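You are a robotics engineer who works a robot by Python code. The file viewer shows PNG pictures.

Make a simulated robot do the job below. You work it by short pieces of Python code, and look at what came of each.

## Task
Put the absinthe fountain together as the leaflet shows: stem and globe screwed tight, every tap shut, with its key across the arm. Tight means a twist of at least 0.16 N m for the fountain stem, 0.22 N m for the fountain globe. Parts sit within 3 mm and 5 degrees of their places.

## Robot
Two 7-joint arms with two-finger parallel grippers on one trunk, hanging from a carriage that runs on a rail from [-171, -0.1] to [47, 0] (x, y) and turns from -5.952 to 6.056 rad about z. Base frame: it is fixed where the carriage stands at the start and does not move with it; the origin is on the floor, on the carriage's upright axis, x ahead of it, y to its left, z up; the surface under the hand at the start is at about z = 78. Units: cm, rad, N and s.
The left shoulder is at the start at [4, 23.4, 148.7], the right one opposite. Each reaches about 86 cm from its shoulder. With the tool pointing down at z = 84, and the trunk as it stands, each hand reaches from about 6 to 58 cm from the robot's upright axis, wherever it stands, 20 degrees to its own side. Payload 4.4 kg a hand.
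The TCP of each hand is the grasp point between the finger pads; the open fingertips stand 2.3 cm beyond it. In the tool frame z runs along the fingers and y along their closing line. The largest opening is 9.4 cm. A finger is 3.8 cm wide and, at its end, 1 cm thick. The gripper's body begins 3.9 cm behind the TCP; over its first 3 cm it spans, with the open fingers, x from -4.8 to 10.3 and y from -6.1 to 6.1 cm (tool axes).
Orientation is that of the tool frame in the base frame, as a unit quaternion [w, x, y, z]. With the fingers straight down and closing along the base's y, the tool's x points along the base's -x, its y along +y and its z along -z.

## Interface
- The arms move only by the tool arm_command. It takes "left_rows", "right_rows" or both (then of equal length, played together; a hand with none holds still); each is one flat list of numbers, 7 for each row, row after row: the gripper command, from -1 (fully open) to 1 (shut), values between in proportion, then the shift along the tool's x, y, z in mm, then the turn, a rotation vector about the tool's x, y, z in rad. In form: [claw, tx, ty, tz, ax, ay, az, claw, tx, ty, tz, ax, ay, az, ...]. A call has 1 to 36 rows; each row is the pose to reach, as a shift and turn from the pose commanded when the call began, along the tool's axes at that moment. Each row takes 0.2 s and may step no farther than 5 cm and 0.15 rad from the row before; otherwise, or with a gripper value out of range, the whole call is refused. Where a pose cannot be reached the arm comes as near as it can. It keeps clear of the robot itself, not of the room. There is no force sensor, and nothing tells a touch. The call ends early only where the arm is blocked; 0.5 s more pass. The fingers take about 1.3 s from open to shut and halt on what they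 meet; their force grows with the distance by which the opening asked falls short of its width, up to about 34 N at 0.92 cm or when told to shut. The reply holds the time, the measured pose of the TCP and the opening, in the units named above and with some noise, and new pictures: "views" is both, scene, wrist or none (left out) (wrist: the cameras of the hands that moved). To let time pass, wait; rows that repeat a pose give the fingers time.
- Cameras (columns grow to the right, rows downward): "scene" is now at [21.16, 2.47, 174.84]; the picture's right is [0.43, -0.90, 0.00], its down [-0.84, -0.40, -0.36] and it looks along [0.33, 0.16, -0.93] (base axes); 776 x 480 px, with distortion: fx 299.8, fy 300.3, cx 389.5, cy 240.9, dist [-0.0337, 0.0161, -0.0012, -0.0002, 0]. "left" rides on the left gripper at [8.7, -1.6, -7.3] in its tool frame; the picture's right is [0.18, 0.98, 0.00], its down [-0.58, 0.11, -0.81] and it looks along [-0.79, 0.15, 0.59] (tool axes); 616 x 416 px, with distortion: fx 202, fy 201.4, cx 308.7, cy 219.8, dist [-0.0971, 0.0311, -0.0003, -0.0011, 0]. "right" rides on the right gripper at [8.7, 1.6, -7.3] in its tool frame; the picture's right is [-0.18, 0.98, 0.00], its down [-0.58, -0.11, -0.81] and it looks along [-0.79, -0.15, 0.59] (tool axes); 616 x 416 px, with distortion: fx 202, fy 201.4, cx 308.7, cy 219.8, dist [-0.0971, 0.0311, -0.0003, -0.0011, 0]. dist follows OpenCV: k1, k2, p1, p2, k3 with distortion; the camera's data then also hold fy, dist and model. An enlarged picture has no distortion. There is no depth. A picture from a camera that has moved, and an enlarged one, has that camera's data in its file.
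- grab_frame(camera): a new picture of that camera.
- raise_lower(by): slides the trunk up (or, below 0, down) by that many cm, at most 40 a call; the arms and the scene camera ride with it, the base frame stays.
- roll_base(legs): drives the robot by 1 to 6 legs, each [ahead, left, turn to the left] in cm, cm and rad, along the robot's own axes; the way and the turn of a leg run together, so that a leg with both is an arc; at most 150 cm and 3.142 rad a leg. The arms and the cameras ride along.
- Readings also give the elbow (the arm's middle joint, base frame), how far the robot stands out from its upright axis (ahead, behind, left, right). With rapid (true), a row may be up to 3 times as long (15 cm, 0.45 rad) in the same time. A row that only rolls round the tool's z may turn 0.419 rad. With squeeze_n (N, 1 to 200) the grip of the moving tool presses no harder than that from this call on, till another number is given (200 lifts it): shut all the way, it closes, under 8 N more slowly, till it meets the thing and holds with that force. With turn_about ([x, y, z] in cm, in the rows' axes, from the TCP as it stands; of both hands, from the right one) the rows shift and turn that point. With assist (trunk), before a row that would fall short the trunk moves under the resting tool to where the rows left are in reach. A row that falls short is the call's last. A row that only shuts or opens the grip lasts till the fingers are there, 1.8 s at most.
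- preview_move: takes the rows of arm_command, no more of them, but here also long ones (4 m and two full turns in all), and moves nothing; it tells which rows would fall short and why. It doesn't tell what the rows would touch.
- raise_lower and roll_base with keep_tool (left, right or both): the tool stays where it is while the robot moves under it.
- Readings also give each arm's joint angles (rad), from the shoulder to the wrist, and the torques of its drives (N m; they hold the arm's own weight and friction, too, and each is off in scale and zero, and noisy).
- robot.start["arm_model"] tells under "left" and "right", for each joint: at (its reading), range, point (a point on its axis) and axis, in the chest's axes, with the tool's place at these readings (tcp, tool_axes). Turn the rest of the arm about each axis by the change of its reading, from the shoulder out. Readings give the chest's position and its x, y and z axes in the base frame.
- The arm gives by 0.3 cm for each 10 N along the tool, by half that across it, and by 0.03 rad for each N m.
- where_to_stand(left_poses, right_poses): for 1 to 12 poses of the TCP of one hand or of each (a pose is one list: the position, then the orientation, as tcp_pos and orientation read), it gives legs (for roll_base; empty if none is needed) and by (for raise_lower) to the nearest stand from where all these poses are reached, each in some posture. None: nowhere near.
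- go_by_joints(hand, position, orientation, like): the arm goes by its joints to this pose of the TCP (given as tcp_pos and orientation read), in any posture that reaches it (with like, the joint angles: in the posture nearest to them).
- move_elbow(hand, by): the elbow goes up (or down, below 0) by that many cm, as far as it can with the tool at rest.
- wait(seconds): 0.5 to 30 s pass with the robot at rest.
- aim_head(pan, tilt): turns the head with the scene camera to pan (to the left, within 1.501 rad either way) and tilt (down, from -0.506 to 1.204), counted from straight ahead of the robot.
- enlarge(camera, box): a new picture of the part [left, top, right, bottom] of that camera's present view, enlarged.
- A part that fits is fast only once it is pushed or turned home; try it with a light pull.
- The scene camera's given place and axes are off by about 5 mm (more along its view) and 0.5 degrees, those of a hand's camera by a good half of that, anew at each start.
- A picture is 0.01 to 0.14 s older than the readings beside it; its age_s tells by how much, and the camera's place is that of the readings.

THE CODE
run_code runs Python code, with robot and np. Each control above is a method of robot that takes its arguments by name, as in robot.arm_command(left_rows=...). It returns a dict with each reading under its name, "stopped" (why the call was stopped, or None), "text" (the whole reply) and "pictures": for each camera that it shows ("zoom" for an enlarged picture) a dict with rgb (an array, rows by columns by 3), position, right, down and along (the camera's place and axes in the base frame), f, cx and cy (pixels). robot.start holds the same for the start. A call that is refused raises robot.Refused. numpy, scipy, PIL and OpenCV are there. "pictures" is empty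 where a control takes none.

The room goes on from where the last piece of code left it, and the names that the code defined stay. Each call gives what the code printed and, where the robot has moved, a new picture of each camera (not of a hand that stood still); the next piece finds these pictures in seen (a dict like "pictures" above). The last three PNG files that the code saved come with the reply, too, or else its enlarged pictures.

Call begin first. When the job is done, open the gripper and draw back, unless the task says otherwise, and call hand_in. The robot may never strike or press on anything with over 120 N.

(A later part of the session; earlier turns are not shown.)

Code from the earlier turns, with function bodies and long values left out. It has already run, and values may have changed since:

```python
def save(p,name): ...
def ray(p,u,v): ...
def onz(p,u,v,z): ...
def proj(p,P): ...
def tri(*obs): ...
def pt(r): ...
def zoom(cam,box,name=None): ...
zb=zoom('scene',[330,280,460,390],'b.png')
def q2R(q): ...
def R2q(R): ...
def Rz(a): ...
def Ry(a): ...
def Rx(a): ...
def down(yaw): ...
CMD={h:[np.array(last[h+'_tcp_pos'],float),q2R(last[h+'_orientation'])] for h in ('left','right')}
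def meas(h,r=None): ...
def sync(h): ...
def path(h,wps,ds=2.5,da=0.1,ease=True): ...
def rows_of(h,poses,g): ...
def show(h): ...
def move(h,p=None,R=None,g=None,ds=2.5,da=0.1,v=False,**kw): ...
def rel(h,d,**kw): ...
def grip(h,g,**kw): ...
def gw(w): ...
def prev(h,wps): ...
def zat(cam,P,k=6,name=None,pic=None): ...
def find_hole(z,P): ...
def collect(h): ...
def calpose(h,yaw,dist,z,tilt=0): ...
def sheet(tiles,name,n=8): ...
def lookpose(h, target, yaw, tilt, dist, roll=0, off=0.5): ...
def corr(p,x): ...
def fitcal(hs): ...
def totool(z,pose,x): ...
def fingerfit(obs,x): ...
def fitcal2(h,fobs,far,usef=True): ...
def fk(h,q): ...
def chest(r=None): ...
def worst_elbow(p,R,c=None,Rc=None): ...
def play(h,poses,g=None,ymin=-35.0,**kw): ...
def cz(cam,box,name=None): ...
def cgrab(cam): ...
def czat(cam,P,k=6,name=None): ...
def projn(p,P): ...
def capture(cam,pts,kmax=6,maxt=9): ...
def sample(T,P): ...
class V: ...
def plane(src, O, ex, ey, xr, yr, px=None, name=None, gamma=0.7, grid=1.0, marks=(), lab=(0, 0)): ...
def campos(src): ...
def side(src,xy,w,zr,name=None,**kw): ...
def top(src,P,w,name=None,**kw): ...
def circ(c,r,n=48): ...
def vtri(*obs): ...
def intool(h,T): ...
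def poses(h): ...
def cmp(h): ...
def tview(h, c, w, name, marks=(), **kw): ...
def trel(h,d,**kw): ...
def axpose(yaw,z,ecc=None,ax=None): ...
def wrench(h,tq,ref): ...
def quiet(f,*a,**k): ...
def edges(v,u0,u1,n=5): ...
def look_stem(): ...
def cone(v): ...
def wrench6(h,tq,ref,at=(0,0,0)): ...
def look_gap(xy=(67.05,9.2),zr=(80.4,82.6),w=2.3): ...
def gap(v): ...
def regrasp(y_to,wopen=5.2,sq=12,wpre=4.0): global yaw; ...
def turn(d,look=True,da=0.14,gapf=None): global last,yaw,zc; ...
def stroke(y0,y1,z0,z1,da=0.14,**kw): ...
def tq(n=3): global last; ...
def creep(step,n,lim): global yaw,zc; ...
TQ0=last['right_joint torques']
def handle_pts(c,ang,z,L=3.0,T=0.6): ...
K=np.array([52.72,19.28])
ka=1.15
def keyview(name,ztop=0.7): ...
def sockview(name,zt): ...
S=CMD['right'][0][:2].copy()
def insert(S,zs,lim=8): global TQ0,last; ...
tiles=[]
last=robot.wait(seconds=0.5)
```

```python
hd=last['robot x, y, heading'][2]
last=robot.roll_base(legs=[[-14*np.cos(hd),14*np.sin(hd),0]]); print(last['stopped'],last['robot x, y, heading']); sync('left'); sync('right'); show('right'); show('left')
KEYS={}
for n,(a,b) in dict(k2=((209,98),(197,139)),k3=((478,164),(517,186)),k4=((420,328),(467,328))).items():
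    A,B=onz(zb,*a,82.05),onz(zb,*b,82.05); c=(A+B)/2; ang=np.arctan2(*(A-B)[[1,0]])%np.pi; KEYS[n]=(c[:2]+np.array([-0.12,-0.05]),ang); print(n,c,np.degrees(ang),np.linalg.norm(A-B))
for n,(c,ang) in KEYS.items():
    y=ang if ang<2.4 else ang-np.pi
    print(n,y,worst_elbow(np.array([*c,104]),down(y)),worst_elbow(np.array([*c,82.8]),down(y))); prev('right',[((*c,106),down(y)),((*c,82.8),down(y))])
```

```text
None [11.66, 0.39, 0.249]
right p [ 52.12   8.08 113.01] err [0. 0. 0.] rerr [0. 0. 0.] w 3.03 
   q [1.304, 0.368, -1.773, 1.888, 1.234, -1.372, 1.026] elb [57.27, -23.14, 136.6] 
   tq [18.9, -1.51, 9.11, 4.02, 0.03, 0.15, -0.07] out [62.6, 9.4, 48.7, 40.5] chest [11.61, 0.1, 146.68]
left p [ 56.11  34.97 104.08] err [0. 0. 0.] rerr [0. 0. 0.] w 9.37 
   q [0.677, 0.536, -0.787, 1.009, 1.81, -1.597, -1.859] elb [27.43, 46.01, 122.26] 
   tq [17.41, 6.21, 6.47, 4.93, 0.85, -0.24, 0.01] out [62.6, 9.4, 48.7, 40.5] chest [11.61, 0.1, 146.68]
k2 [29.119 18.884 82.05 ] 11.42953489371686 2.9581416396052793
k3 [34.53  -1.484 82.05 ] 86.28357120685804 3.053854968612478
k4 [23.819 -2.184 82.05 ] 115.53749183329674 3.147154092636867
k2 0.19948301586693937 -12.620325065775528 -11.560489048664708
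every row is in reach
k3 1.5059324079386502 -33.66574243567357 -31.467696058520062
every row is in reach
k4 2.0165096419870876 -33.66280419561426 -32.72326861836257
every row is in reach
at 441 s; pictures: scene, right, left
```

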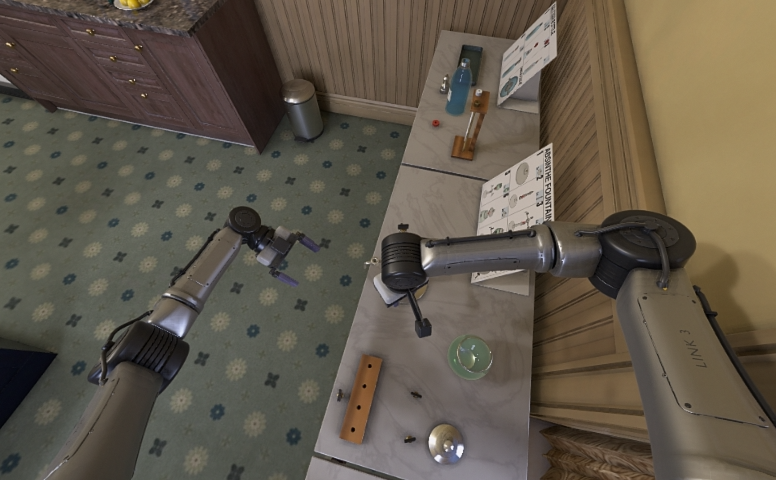

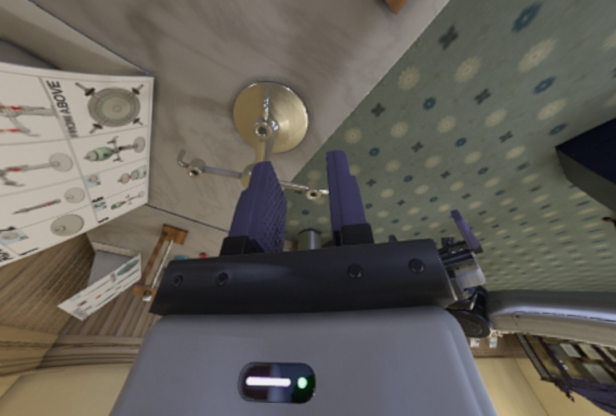

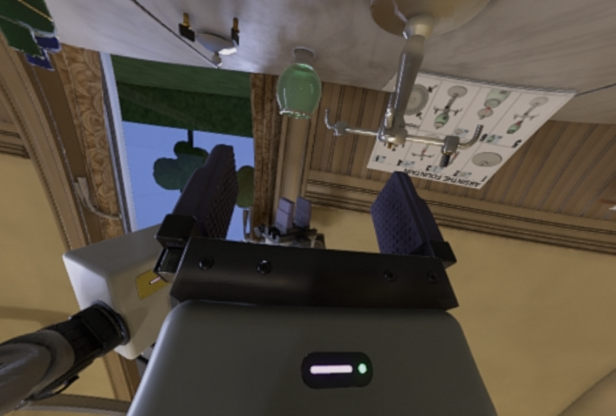

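```python
def hoverkey(n):
    global K,ka,last
    K,ka=KEYS[n]; K=K.copy()
    move('right',(*K,106),down(ka),g=gw(2.4)); show('right'); move('right',(*K,92)); move('right',(*K,85.3),ds=1.2); last=robot.wait(seconds=0.5); show('right')
    return keyview('a.png',3.2)
move('right',(42,14,110),down(0.5))
v=hoverkey('k2')
```

```text
right p [ 28.96  18.86 106.  ] err [-0.039  0.026  0.   ] rerr [ 0.    -0.004 -0.001] w 2.38 
   q [0.948, -0.105, -1.848, 1.824, 0.92, -1.559, 2.077] elb [47.88, -7.71, 124.27] 
   tq [12.42, -7.0, 8.09, 6.54, 0.13, 0.21, -0.18] out [62.6, 9.4, 48.7, 29.7] chest [11.51, -0.06, 146.75]
right p [29.04 19.07 85.27] err [ 0.041  0.236 -0.03 ] rerr [ 0.    -0.004 -0.001] w 2.38 
   q [0.672, -0.173, -2.032, 1.201, 0.745, -1.133, 1.84] elb [40.0, -7.48, 117.48] 
   tq [10.44, -9.72, 5.88, 6.85, 0.03, 0.17, -0.07] out [62.6, 9.4, 48.7, 30.1] chest [11.62, 0.08, 146.66]
at 449 s; pictures: scene, right, a.png
```

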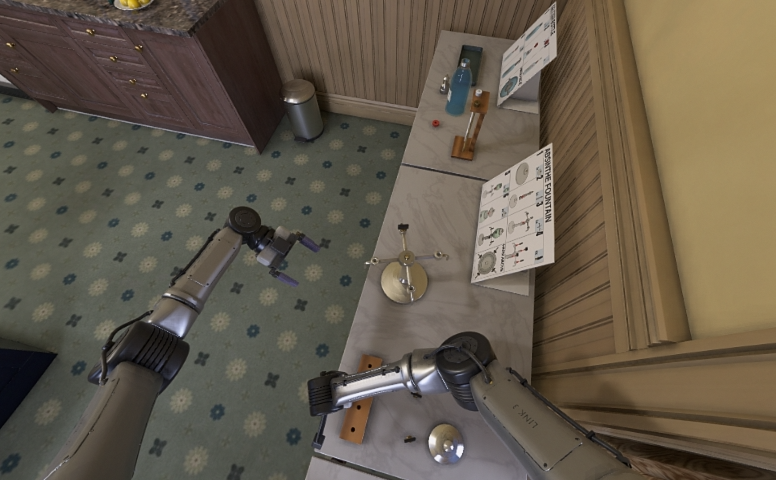

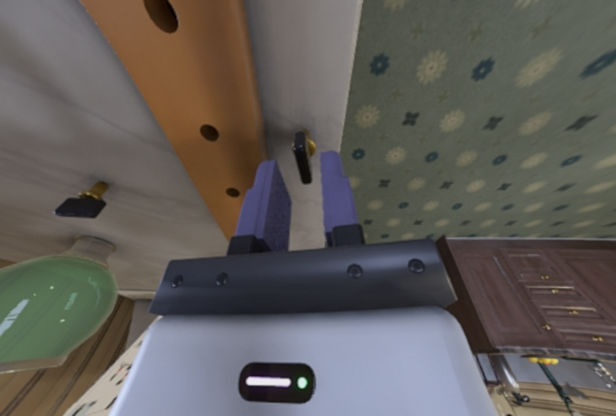

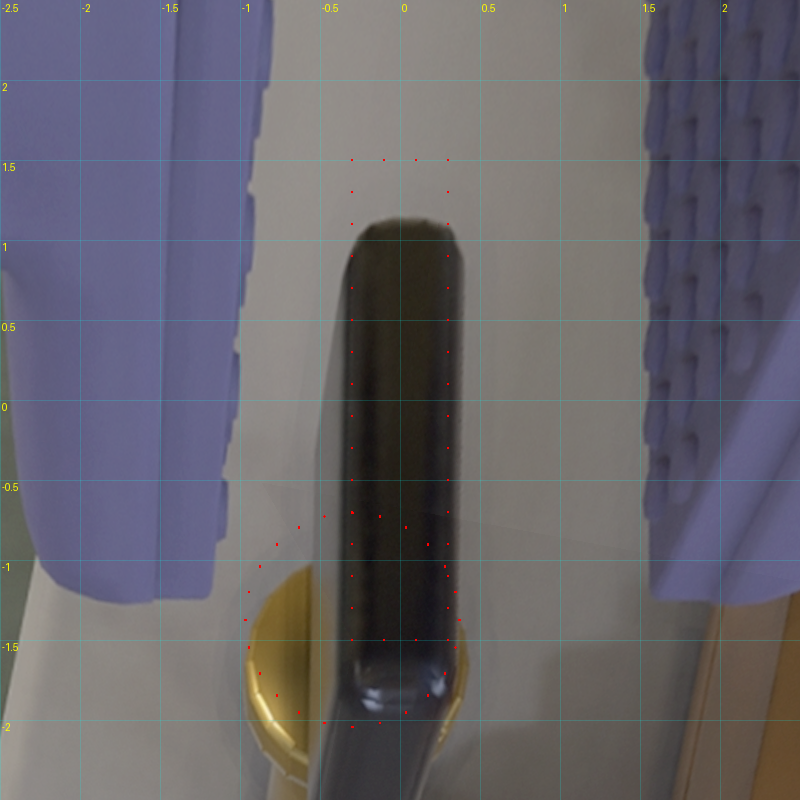

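```python
def trim(up,right,dyaw=0):
    p,R=CMD['right']; move('right',p+R@np.array([-up,-right,0]),Rz(dyaw)@R)
def lowerkey():
    global last
    p=CMD['right'][0]; move('right',(p[0],p[1],82.8),ds=0.7); last=robot.wait(seconds=0.5); show('right'); return keyview('a.png',0.7)
trim(-0.37,0.04,-0.016); v=lowerkey()
```

```text
right p [28.64 18.87 82.77] err [-0.004  0.148 -0.03 ] rerr [ 0.002 -0.004  0.001] w 2.38 
   q [0.634, -0.194, -2.058, 1.105, 0.744, -1.072, 1.829] elb [38.84, -6.93, 116.52] 
   tq [9.73, -10.34, 5.67, 6.61, 0.02, 0.21, -0.15] out [62.6, 9.4, 48.7, 30.2] chest [11.61, 0.04, 146.63]
at 452 s; pictures: scene, right, a.png
```

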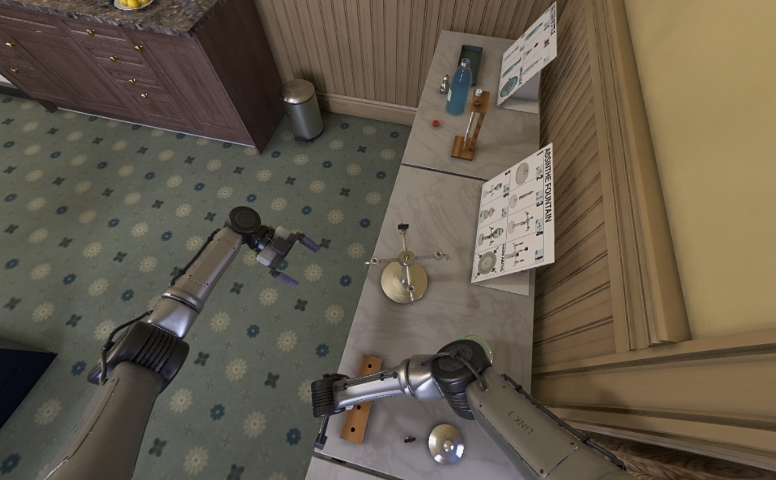

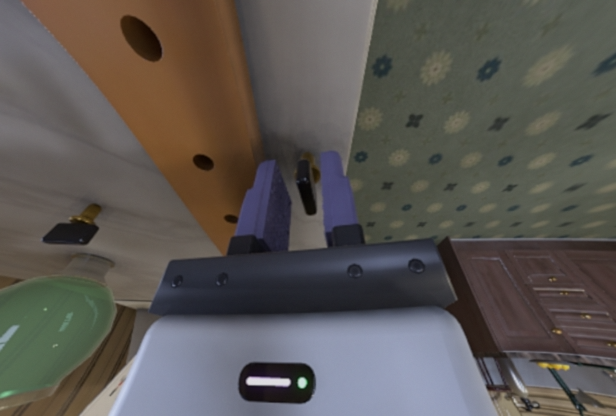

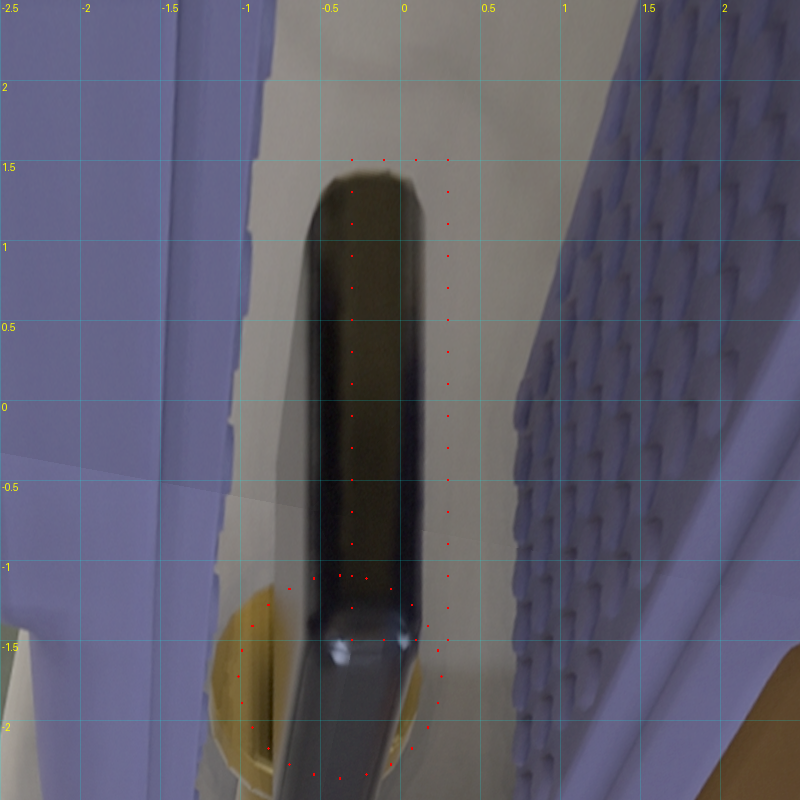

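```python
def takekey():
    global last
    grip('right',gw(1.4)); grip('right',1,squeeze_n=14); last=robot.wait(seconds=0.5); print('w',last['right_gripper_width'])
    rel('right',(0,0,2),ds=0.8); p=CMD['right'][0]; move('right',(p[0],p[1],108),ds=2.2)
def tosock(S,sy):
    global last
    move('right',(*S,108),down(sy),ds=2.2); move('right',(*S,104),ds=1); last=robot.wait(seconds=0.5); show('right')
    v=sockview('a.png',6.2); vk=side('left',S,2.5,(96,102),'b.png',grid=0.5)
trim(-0.07,-0.16); last=robot.wait(seconds=0.5); v=keyview('c.png'); takekey()
tosock((63.95,17.65),np.radians(19.8))
```

```text
w 0.7
right p [ 64.16  17.79 103.92] err [ 0.21  0.14 -0.08] rerr [ 0.    -0.002 -0.004] w 0.7 
   q [1.136, 0.038, -1.649, 1.049, 1.225, -1.279, 0.99] elb [53.85, -11.39, 130.55] 
   tq [22.31, -3.87, 7.5, 4.58, 0.08, 0.18, -0.05] out [62.6, 9.4, 48.8, 29.8] chest [11.47, 0.14, 146.52]
side: cam [ 56.268  45.829 100.786] ex [-0.965 -0.263  0.   ] px 133.33
at 466 s; pictures: scene, right, c.png, a.png, b.png
```

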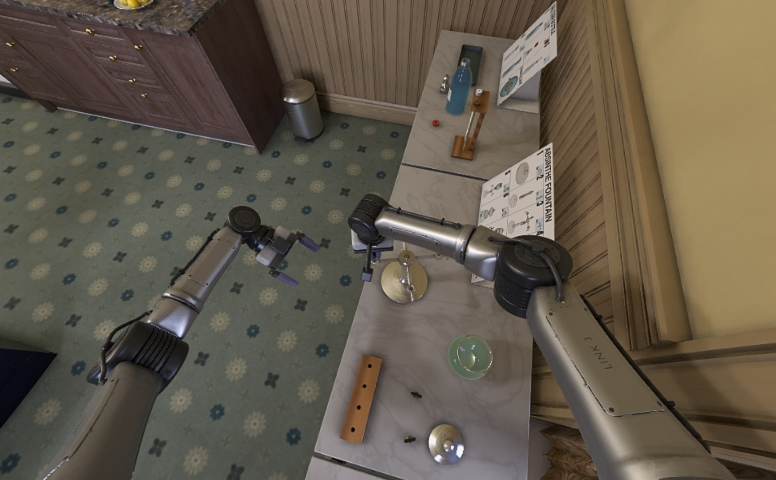

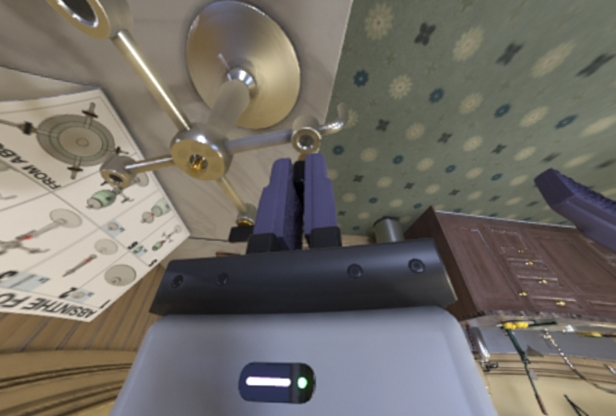

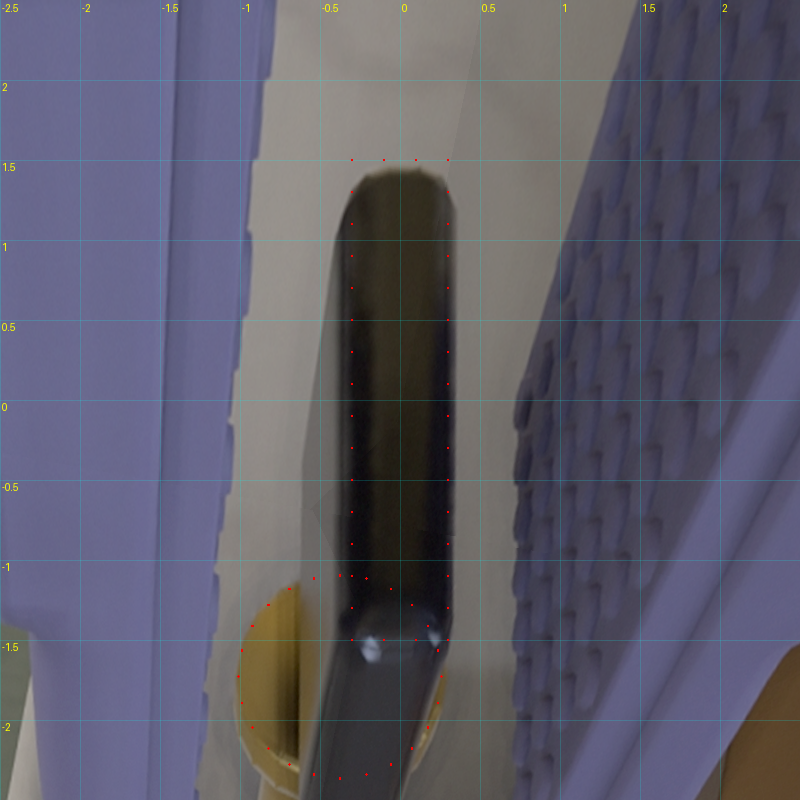

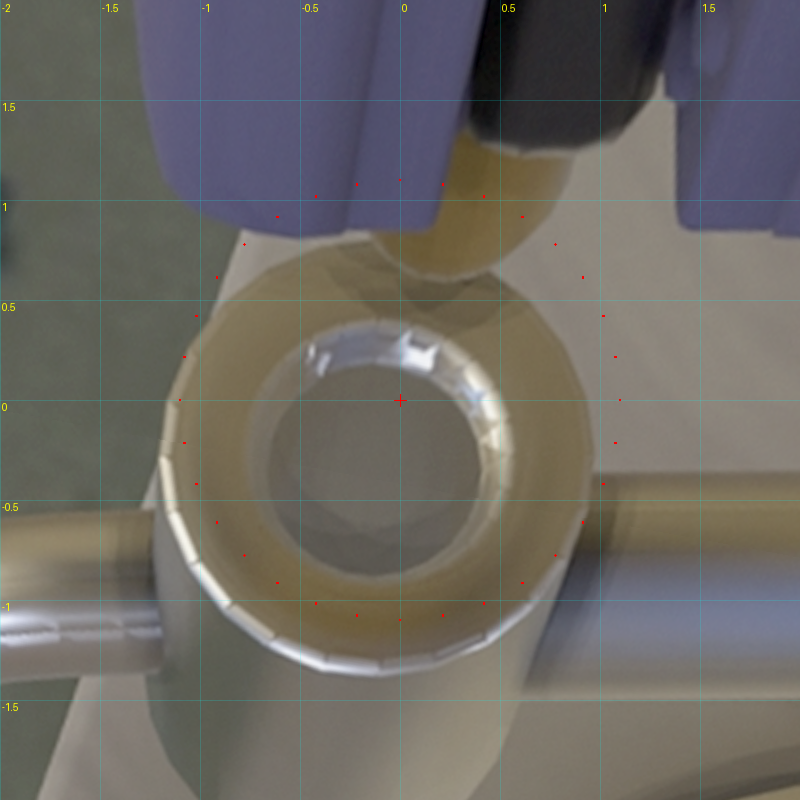

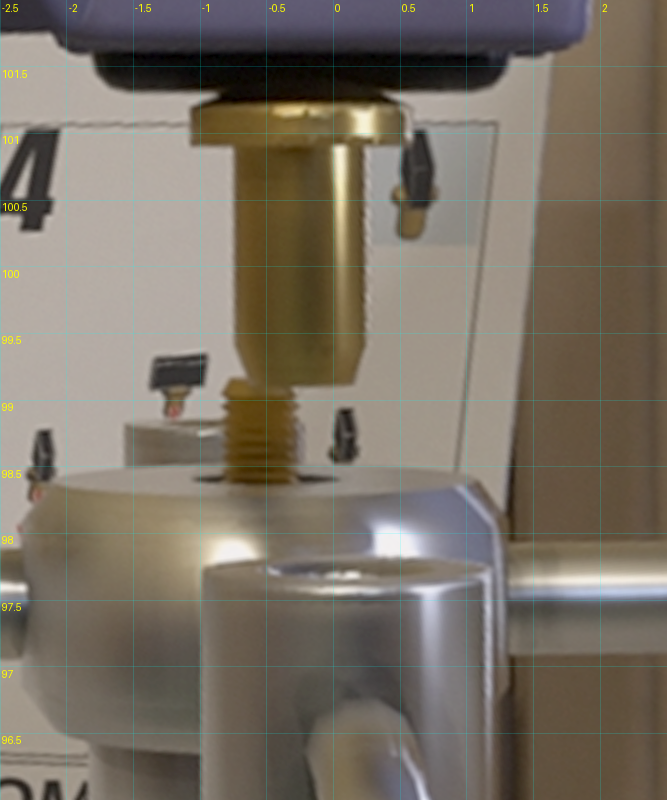

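```python
trim(-0.32,-0.12); S=CMD['right'][0][:2].copy()
insert(S,[102.9,102.4,102.0,101.4,100.9,100.72],lim=4)
vk=side('left',S,2.5,(96,102),'b.png',grid=0.5)
v=tview('right',(0,-9,3.0),3,'a.png',marks=[circ((0,-8.97,3.0),2.1),(0,-8.97,3.0)])
```

```text
102.4 [ 0.142  0.065 -0.04 ] [22.26, -3.63, 7.47, 4.61, 0.05, 0.16, -0.1] [ 0.26   0.09  -0.595]
102.0 [-0.018  0.225  0.09 ] [21.86, -4.18, 7.6, 3.69, 0.1, 0.14, -0.14] [ 0.337  0.104 -0.057]
101.4 [0.002 0.015 0.   ] [22.49, -4.19, 7.44, 4.35, 0.08, 0.21, -0.09] [ 0.271 -0.2   -0.658]
100.9 [ 0.012  0.075 -0.11 ] [22.57, -4.9, 7.15, 4.43, 0.11, 0.15, -0.16] [ 0.61  -0.064 -0.86 ]
100.72 [0.062 0.015 0.12 ] [21.78, -4.33, 7.18, 4.21, 0.04, 0.11, -0.08] [0.336 0.199 0.211]
side: cam [ 56.278  45.829 100.786] ex [-0.968 -0.252  0.   ] px 133.33
at 474 s; pictures: scene, right, b.png, a.png
```

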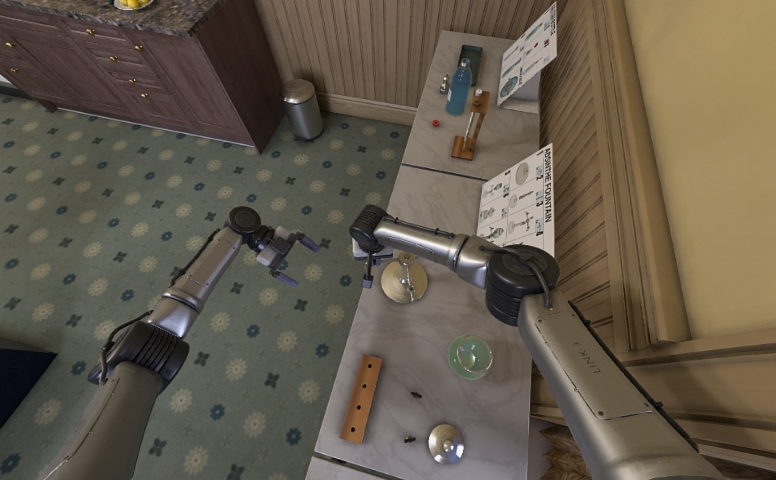

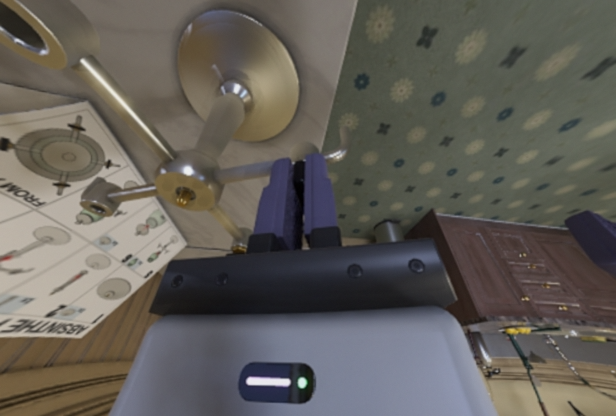

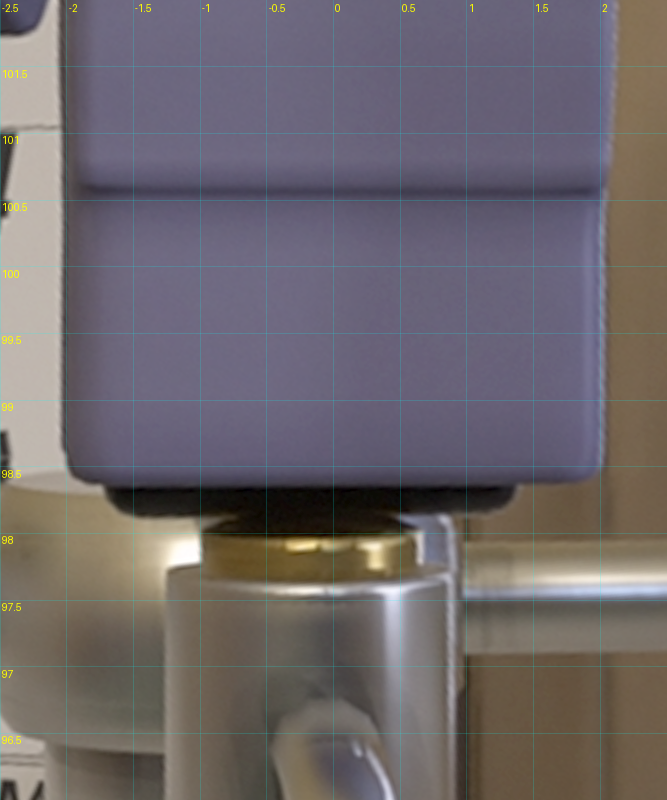

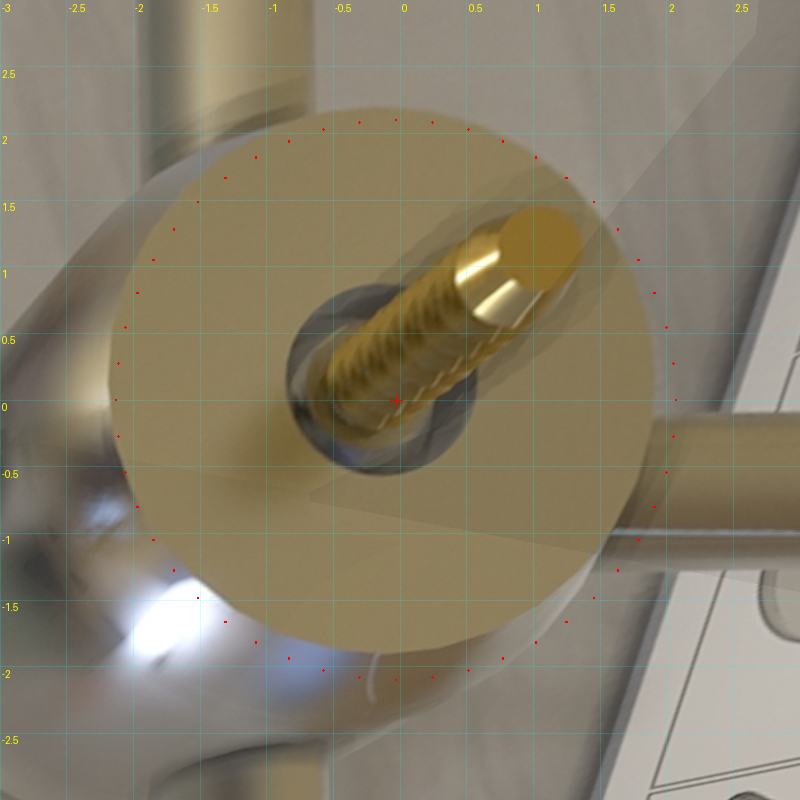

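```python
def leavekey():
    grip('right',gw(1.3)); grip('right',gw(2.6)); rel('right',(0,0,3),ds=0.8); p=CMD['right'][0]; move('right',(p[0],p[1],109))
leavekey(); move('right',(48,12,109),down(0.9))
v=hoverkey('k3')
```

```text
right p [ 34.44  -1.49 106.08] err [0.03  0.044 0.08 ] rerr [ 0.001 -0.007 -0.007] w 2.41 
   q [1.134, 0.407, -2.098, 2.309, 0.785, -1.389, 0.843] elb [54.9, -25.61, 130.38] 
   tq [13.95, -0.68, 6.33, 6.71, 0.14, 0.16, -0.08] out [62.6, 9.4, 48.7, 43.4] chest [11.58, 0.02, 146.58]
right p [34.3  -1.41 85.22] err [-0.11   0.124 -0.08 ] rerr [ 0.001 -0.007 -0.007] w 2.41 
   q [0.801, 0.326, -2.171, 1.689, 0.565, -1.04, 0.658] elb [47.85, -24.77, 120.06] 
   tq [11.82, -1.53, 5.19, 7.01, 0.07, 0.16, -0.15] out [62.6, 9.4, 48.7, 40.7] chest [11.54, 0.06, 146.63]
at 488 s; pictures: scene, right, a.png
```

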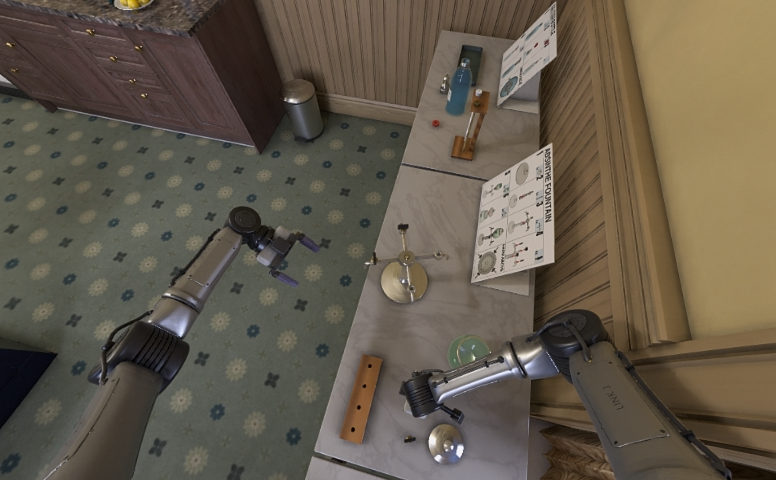

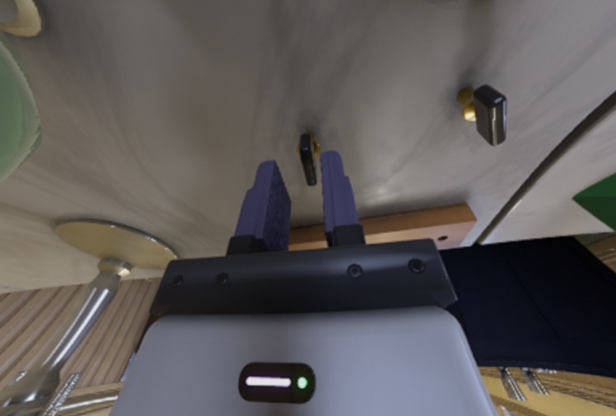

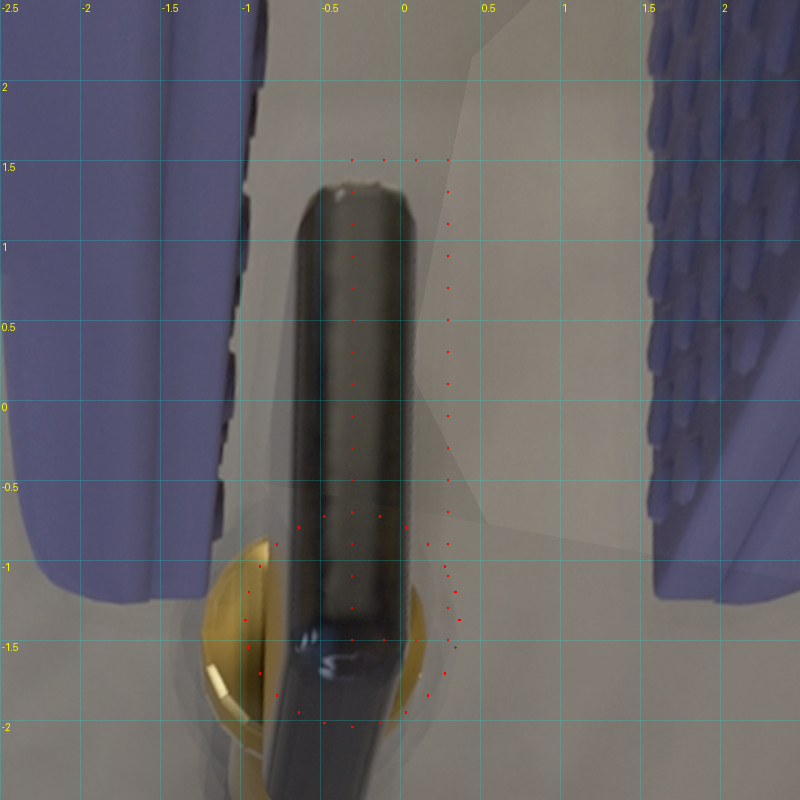

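```python
trim(-0.13,-0.26,-0.02); v=lowerkey()
```

```text
right p [34.33 -1.54 82.84] err [0.188 0.107 0.04 ] rerr [ 0.003 -0.006 -0.001] w 2.41 
   q [0.756, 0.309, -2.164, 1.602, 0.552, -0.995, 0.651] elb [46.53, -24.33, 118.76] 
   tq [11.59, -1.6, 4.93, 6.77, 0.05, 0.07, -0.11] out [62.6, 9.4, 48.7, 40.2] chest [11.54, 0.06, 146.63]
at 491 s; pictures: scene, right, a.png
```

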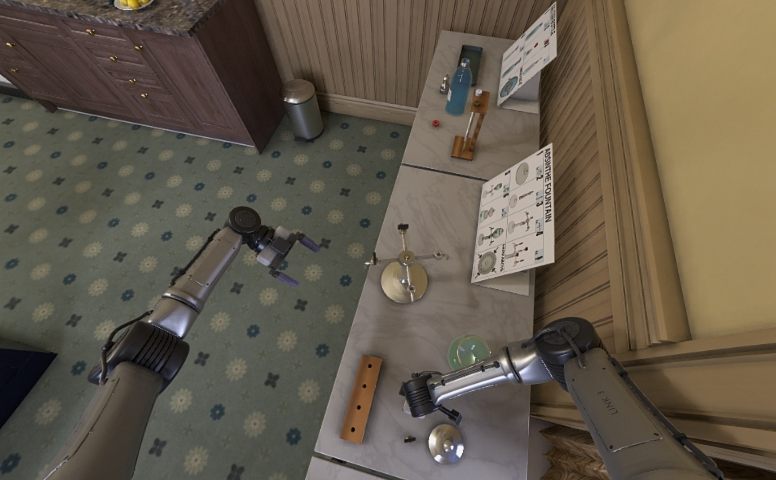

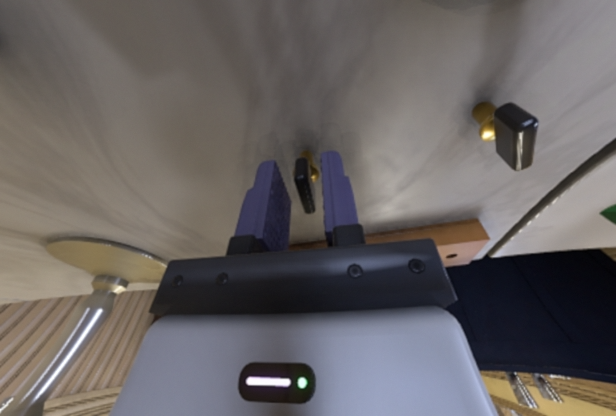

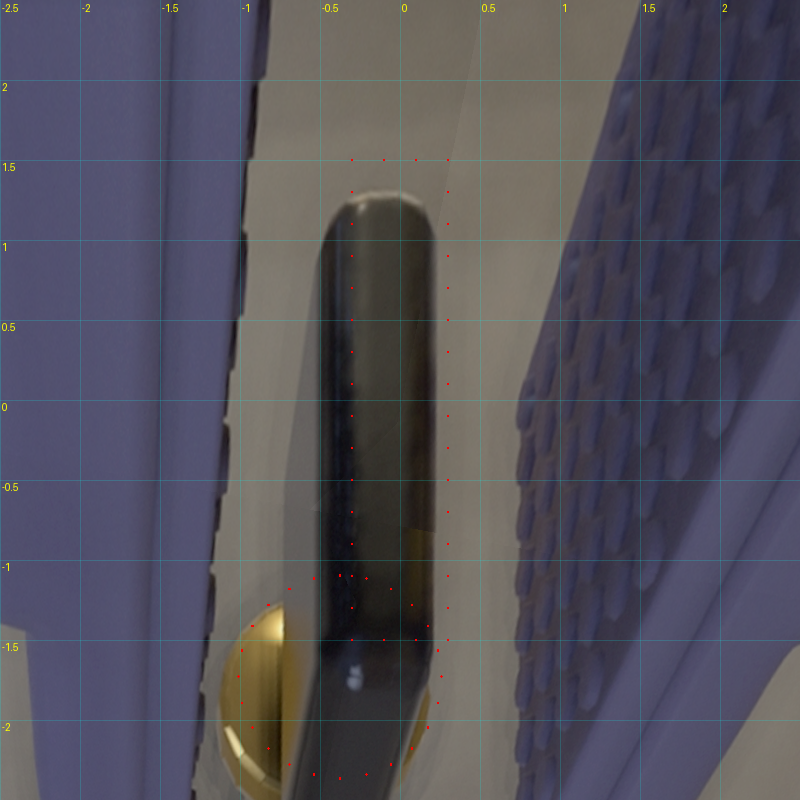

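```python
trim(-0.15,-0.11); last=robot.wait(seconds=0.5); v=keyview('c.png'); takekey()
prev('left',[((61,34,104),None)]); move('left',(61,34,104))
move('right',(50,5,108),down(0.9)); show('right')
tosock((70.0,0.85),np.radians(19.8))
```

```text
w 0.68
every row is in reach
right p [ 49.97   5.11 107.92] err [-0.03  0.11 -0.08] rerr [0.004 0.002 0.002] w 0.68 
   q [1.147, 0.435, -1.752, 1.93, 1.077, -1.382, 0.927] elb [55.57, -26.31, 131.71] 
   tq [18.2, -1.5, 8.59, 5.36, 0.01, 0.21, -0.22] out [67.4, 9.4, 43.3, 43.0] chest [11.61, 0.07, 146.65]
right p [ 69.93   0.88 103.9 ] err [-0.07  0.03 -0.1 ] rerr [ 0.003 -0.008 -0.004] w 0.68 
   q [1.136, 0.431, -1.628, 1.288, 1.237, -1.236, 0.834] elb [55.58, -26.27, 132.07] 
   tq [22.22, 0.14, 8.47, 4.26, 0.02, 0.1, -0.16] out [67.4, 9.4, 43.3, 43.5] chest [11.61, 0.13, 146.62]
side: cam [ 61.087  44.849 100.736] ex [-0.98  -0.199  0.   ] px 133.33
at 506 s; pictures: scene, right, left, c.png, a.png, b.png
```

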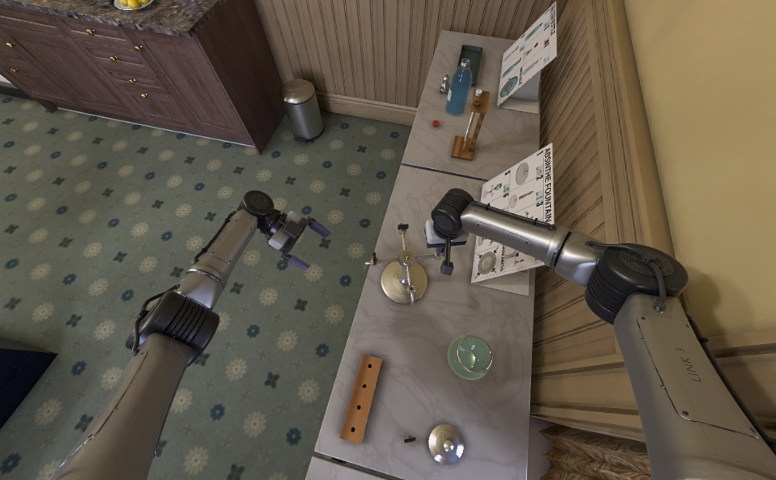

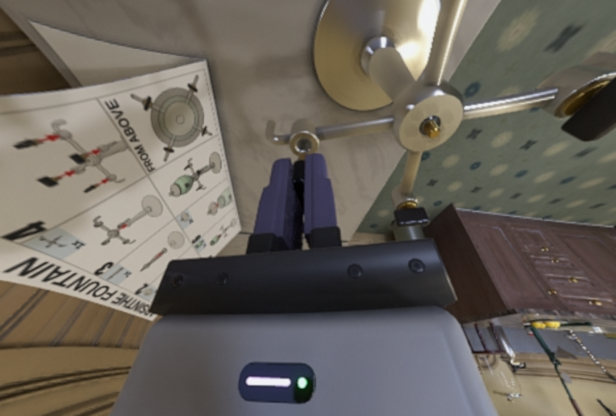

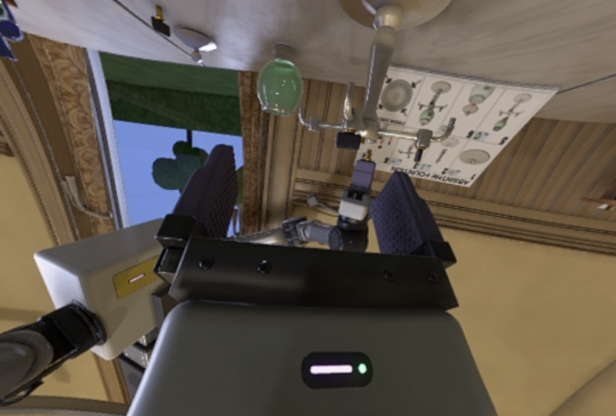

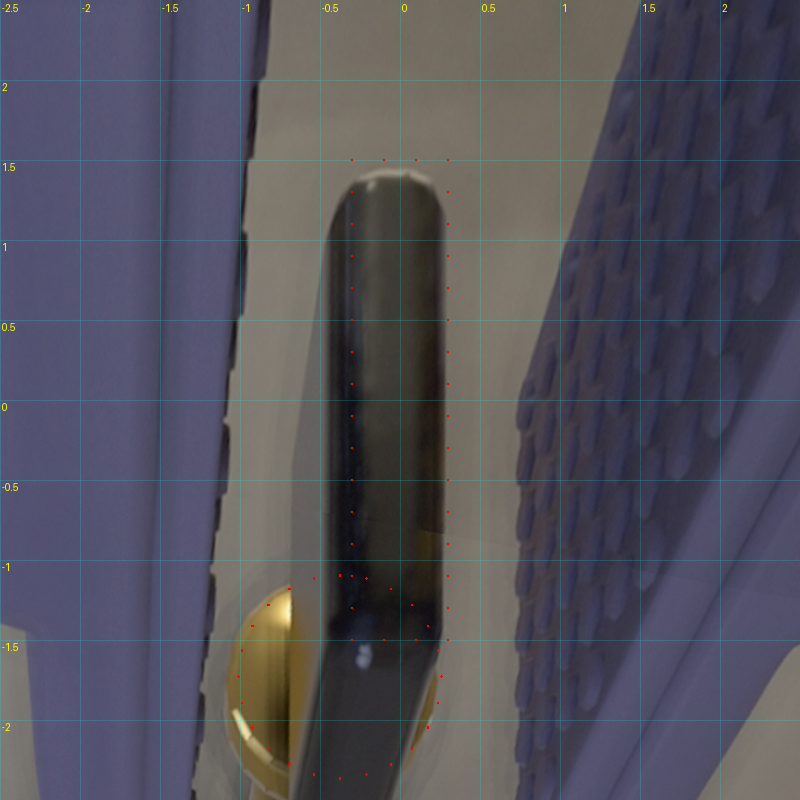

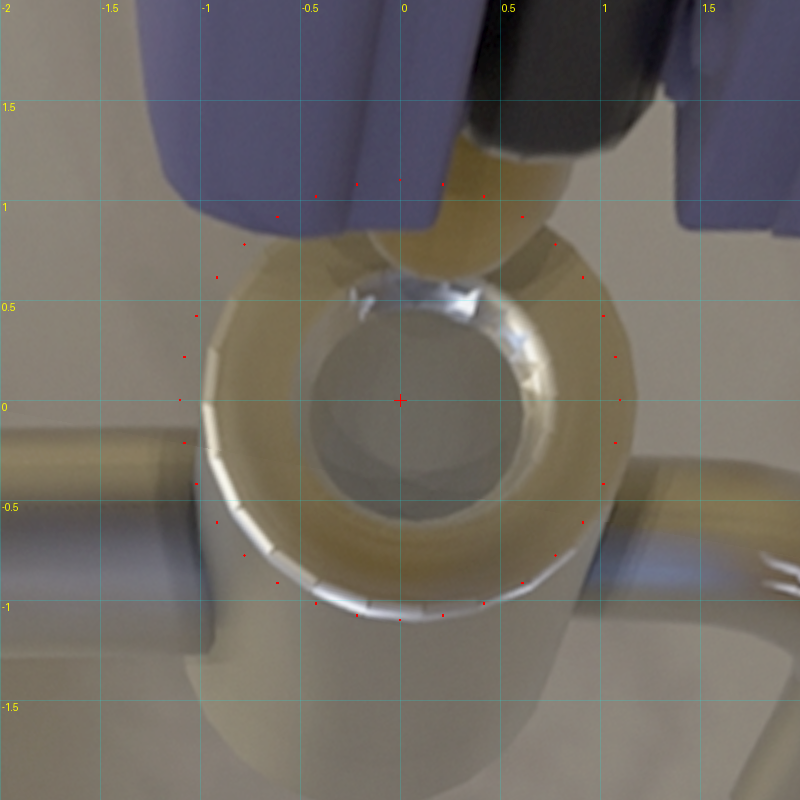

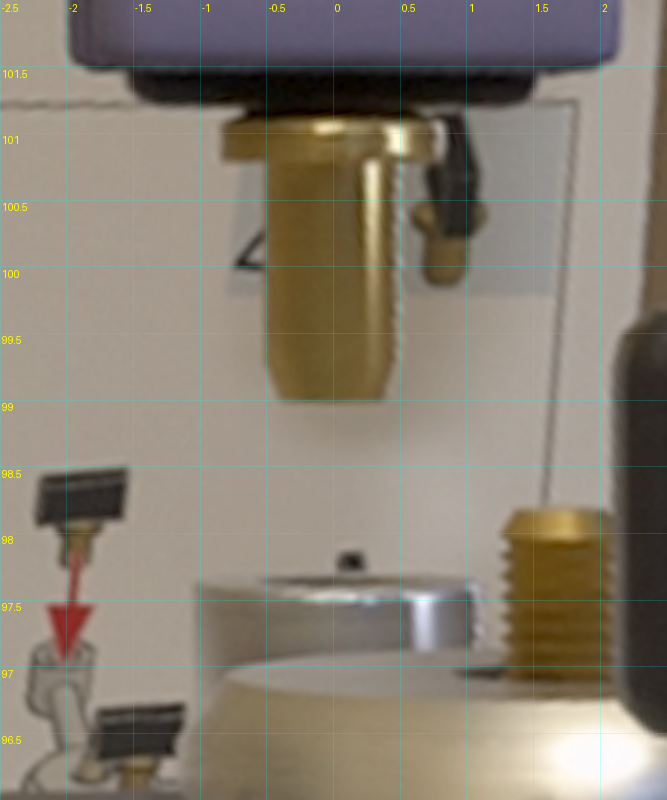

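```python
trim(-0.02,0.09); S=CMD['right'][0][:2].copy()
insert(S,[102.9,102.4,102.0,101.4,100.9,100.72],lim=4)
vk=side('left',S,2.5,(96,102),'b.png',grid=0.5)
v=tview('right',(0,9,3.0),3,'a.png',marks=[circ((0,8.97,3.0),2.1),(0,8.97,3.0)])
```

```text
102.4 [-0.032  0.111 -0.02 ] [22.24, -0.38, 8.25, 4.12, 0.03, 0.05, -0.03] [ 0.349  0.393 -1.379]
102.0 [-0.012  0.131 -0.03 ] [21.66, -0.55, 8.39, 4.41, 0.09, 0.11, -0.09] [ 0.575 -0.044 -0.953]
101.4 [ 0.008  0.021 -0.07 ] [22.4, -0.08, 7.54, 4.16, 0.09, 0.15, -0.04] [ 0.326  0.022 -0.367]
100.9 [-0.032  0.151  0.07 ] [22.35, 0.51, 7.75, 4.0, 0.01, 0.16, -0.06] [-0.112  0.215 -0.324]
100.72 [ 0.068 -0.029  0.01 ] [21.18, -0.54, 7.63, 4.48, 0.02, 0.18, -0.2] [ 0.183 -0.252  0.923]
side: cam [ 61.107  44.839 100.736] ex [-0.98  -0.198  0.   ] px 133.33
at 516 s; pictures: scene, right, b.png, a.png
```

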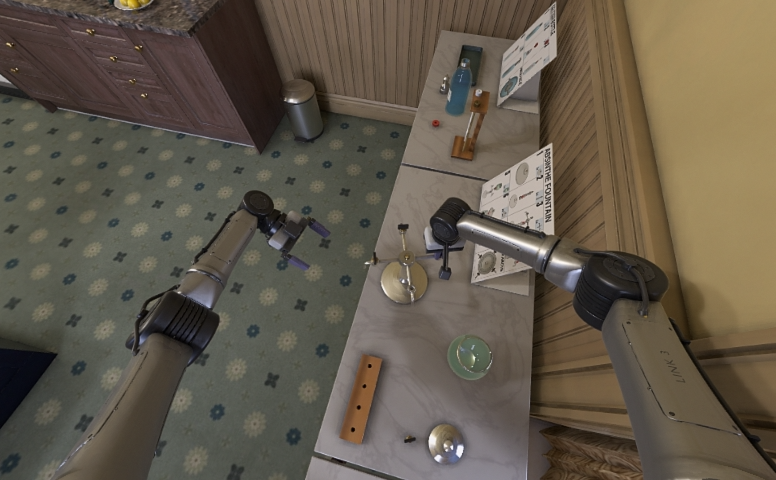

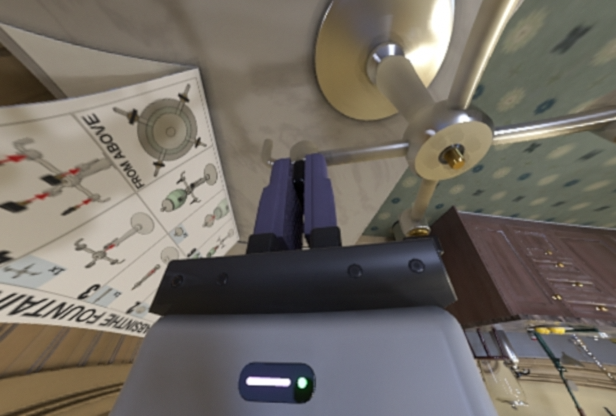

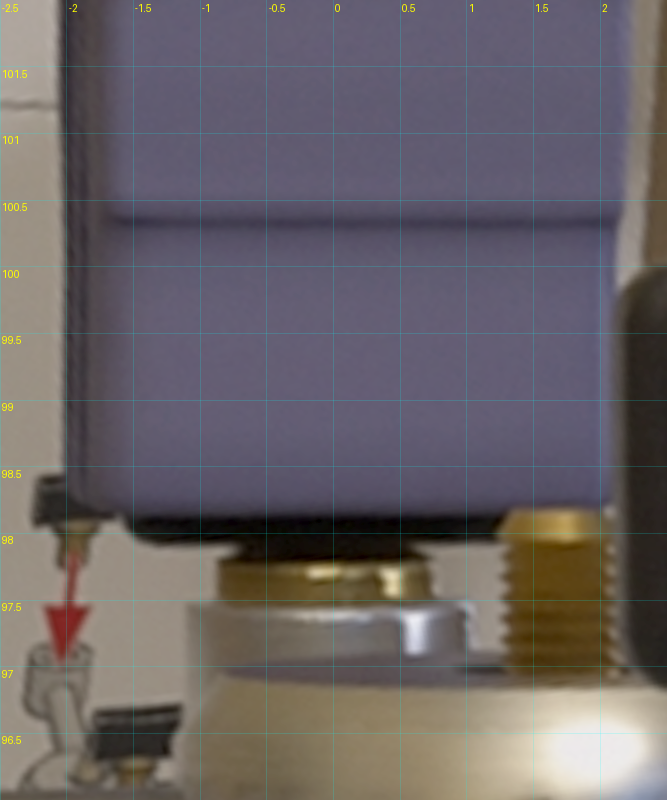

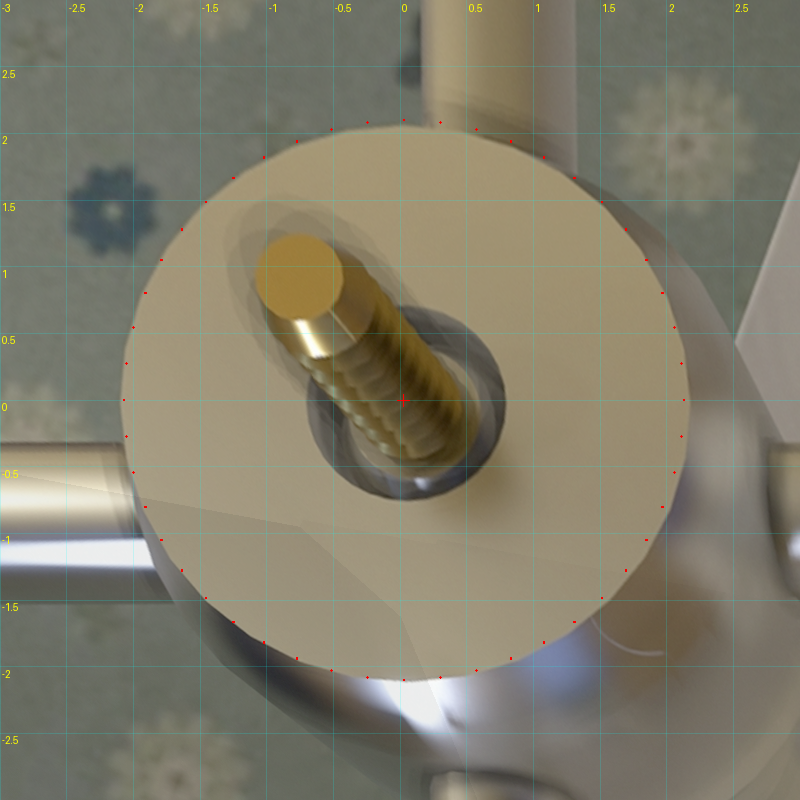

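```python
rel('right',(0,0,0.1)); leavekey(); move('right',(50,5,109),down(0.9)); move('right',(34,3,107),down(1.5)); show('right')
KEYS['k4']=(KEYS['k4'][0]+np.array([-0.25,-0.05]),KEYS['k4'][1]-0.015)
v=hoverkey('k4')
```

```text
right p [ 34.11   3.05 106.89] err [ 0.11  0.05 -0.11] rerr [ 0.003 -0.003  0.   ] w 2.61 
   q [1.089, 0.309, -1.983, 2.241, 0.859, -1.464, 0.822] elb [54.27, -22.33, 128.32] 
   tq [13.1, -2.61, 6.98, 6.35, 0.13, 0.11, -0.04] out [67.4, 9.4, 43.3, 39.8] chest [11.57, -0.02, 146.74]
right p [ 23.57  -2.32 105.87] err [ 0.121 -0.036 -0.13 ] rerr [0.006 0.001 0.001] w 2.42 
   q [1.012, 0.175, -2.253, 2.407, 0.639, -1.55, 0.691] elb [51.88, -17.91, 125.25] 
   tq [9.97, -2.83, 5.0, 7.58, -0.1, 0.03, -0.14] out [67.4, 9.4, 43.3, 35.9] chest [11.58, -0.02, 146.75]
right p [23.62 -2.17 85.18] err [ 0.171  0.114 -0.12 ] rerr [ 0.006 -0.002  0.004] w 2.42 
   q [0.637, 0.278, -2.211, 1.772, 0.375, -1.192, 0.332] elb [42.97, -24.43, 115.99] 
   tq [7.28, -2.31, 4.05, 7.89, 0.02, 0.09, -0.1] out [67.4, 9.4, 43.3, 38.6] chest [11.58, -0.02, 146.71]
at 532 s; pictures: scene, right, a.png
```

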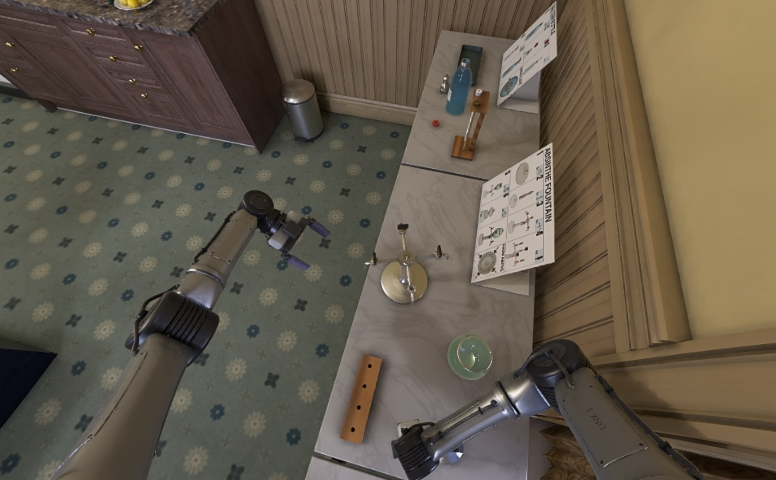

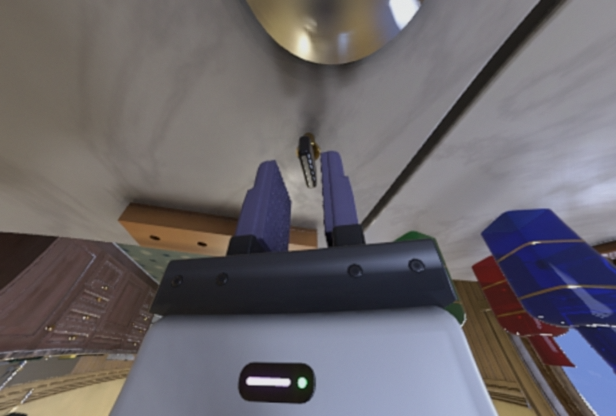

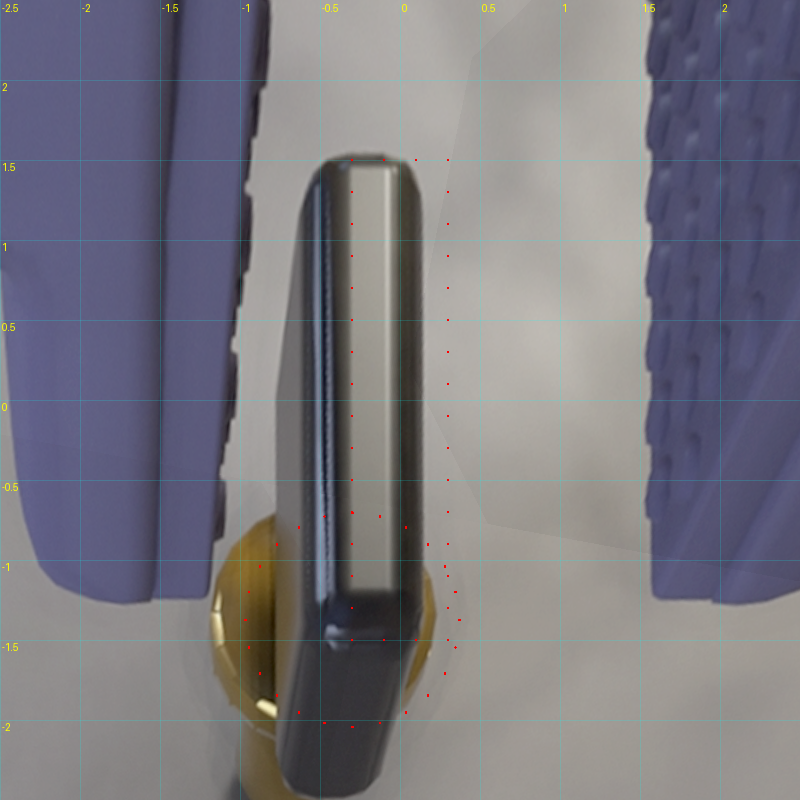

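```python
trim(0.03,-0.2); v=lowerkey()
```

```text
right p [23.26 -2.12 82.55] err [ 0.005  0.22  -0.25 ] rerr [ 0.006 -0.002  0.004] w 2.42 
   q [0.6, 0.257, -2.21, 1.676, 0.365, -1.134, 0.314] elb [41.81, -23.74, 115.02] 
   tq [6.86, -1.9, 3.92, 8.26, 0.03, 0.07, -0.08] out [67.4, 9.4, 43.3, 38.1] chest [11.58, -0.02, 146.71]
at 535 s; pictures: scene, right, a.png
```

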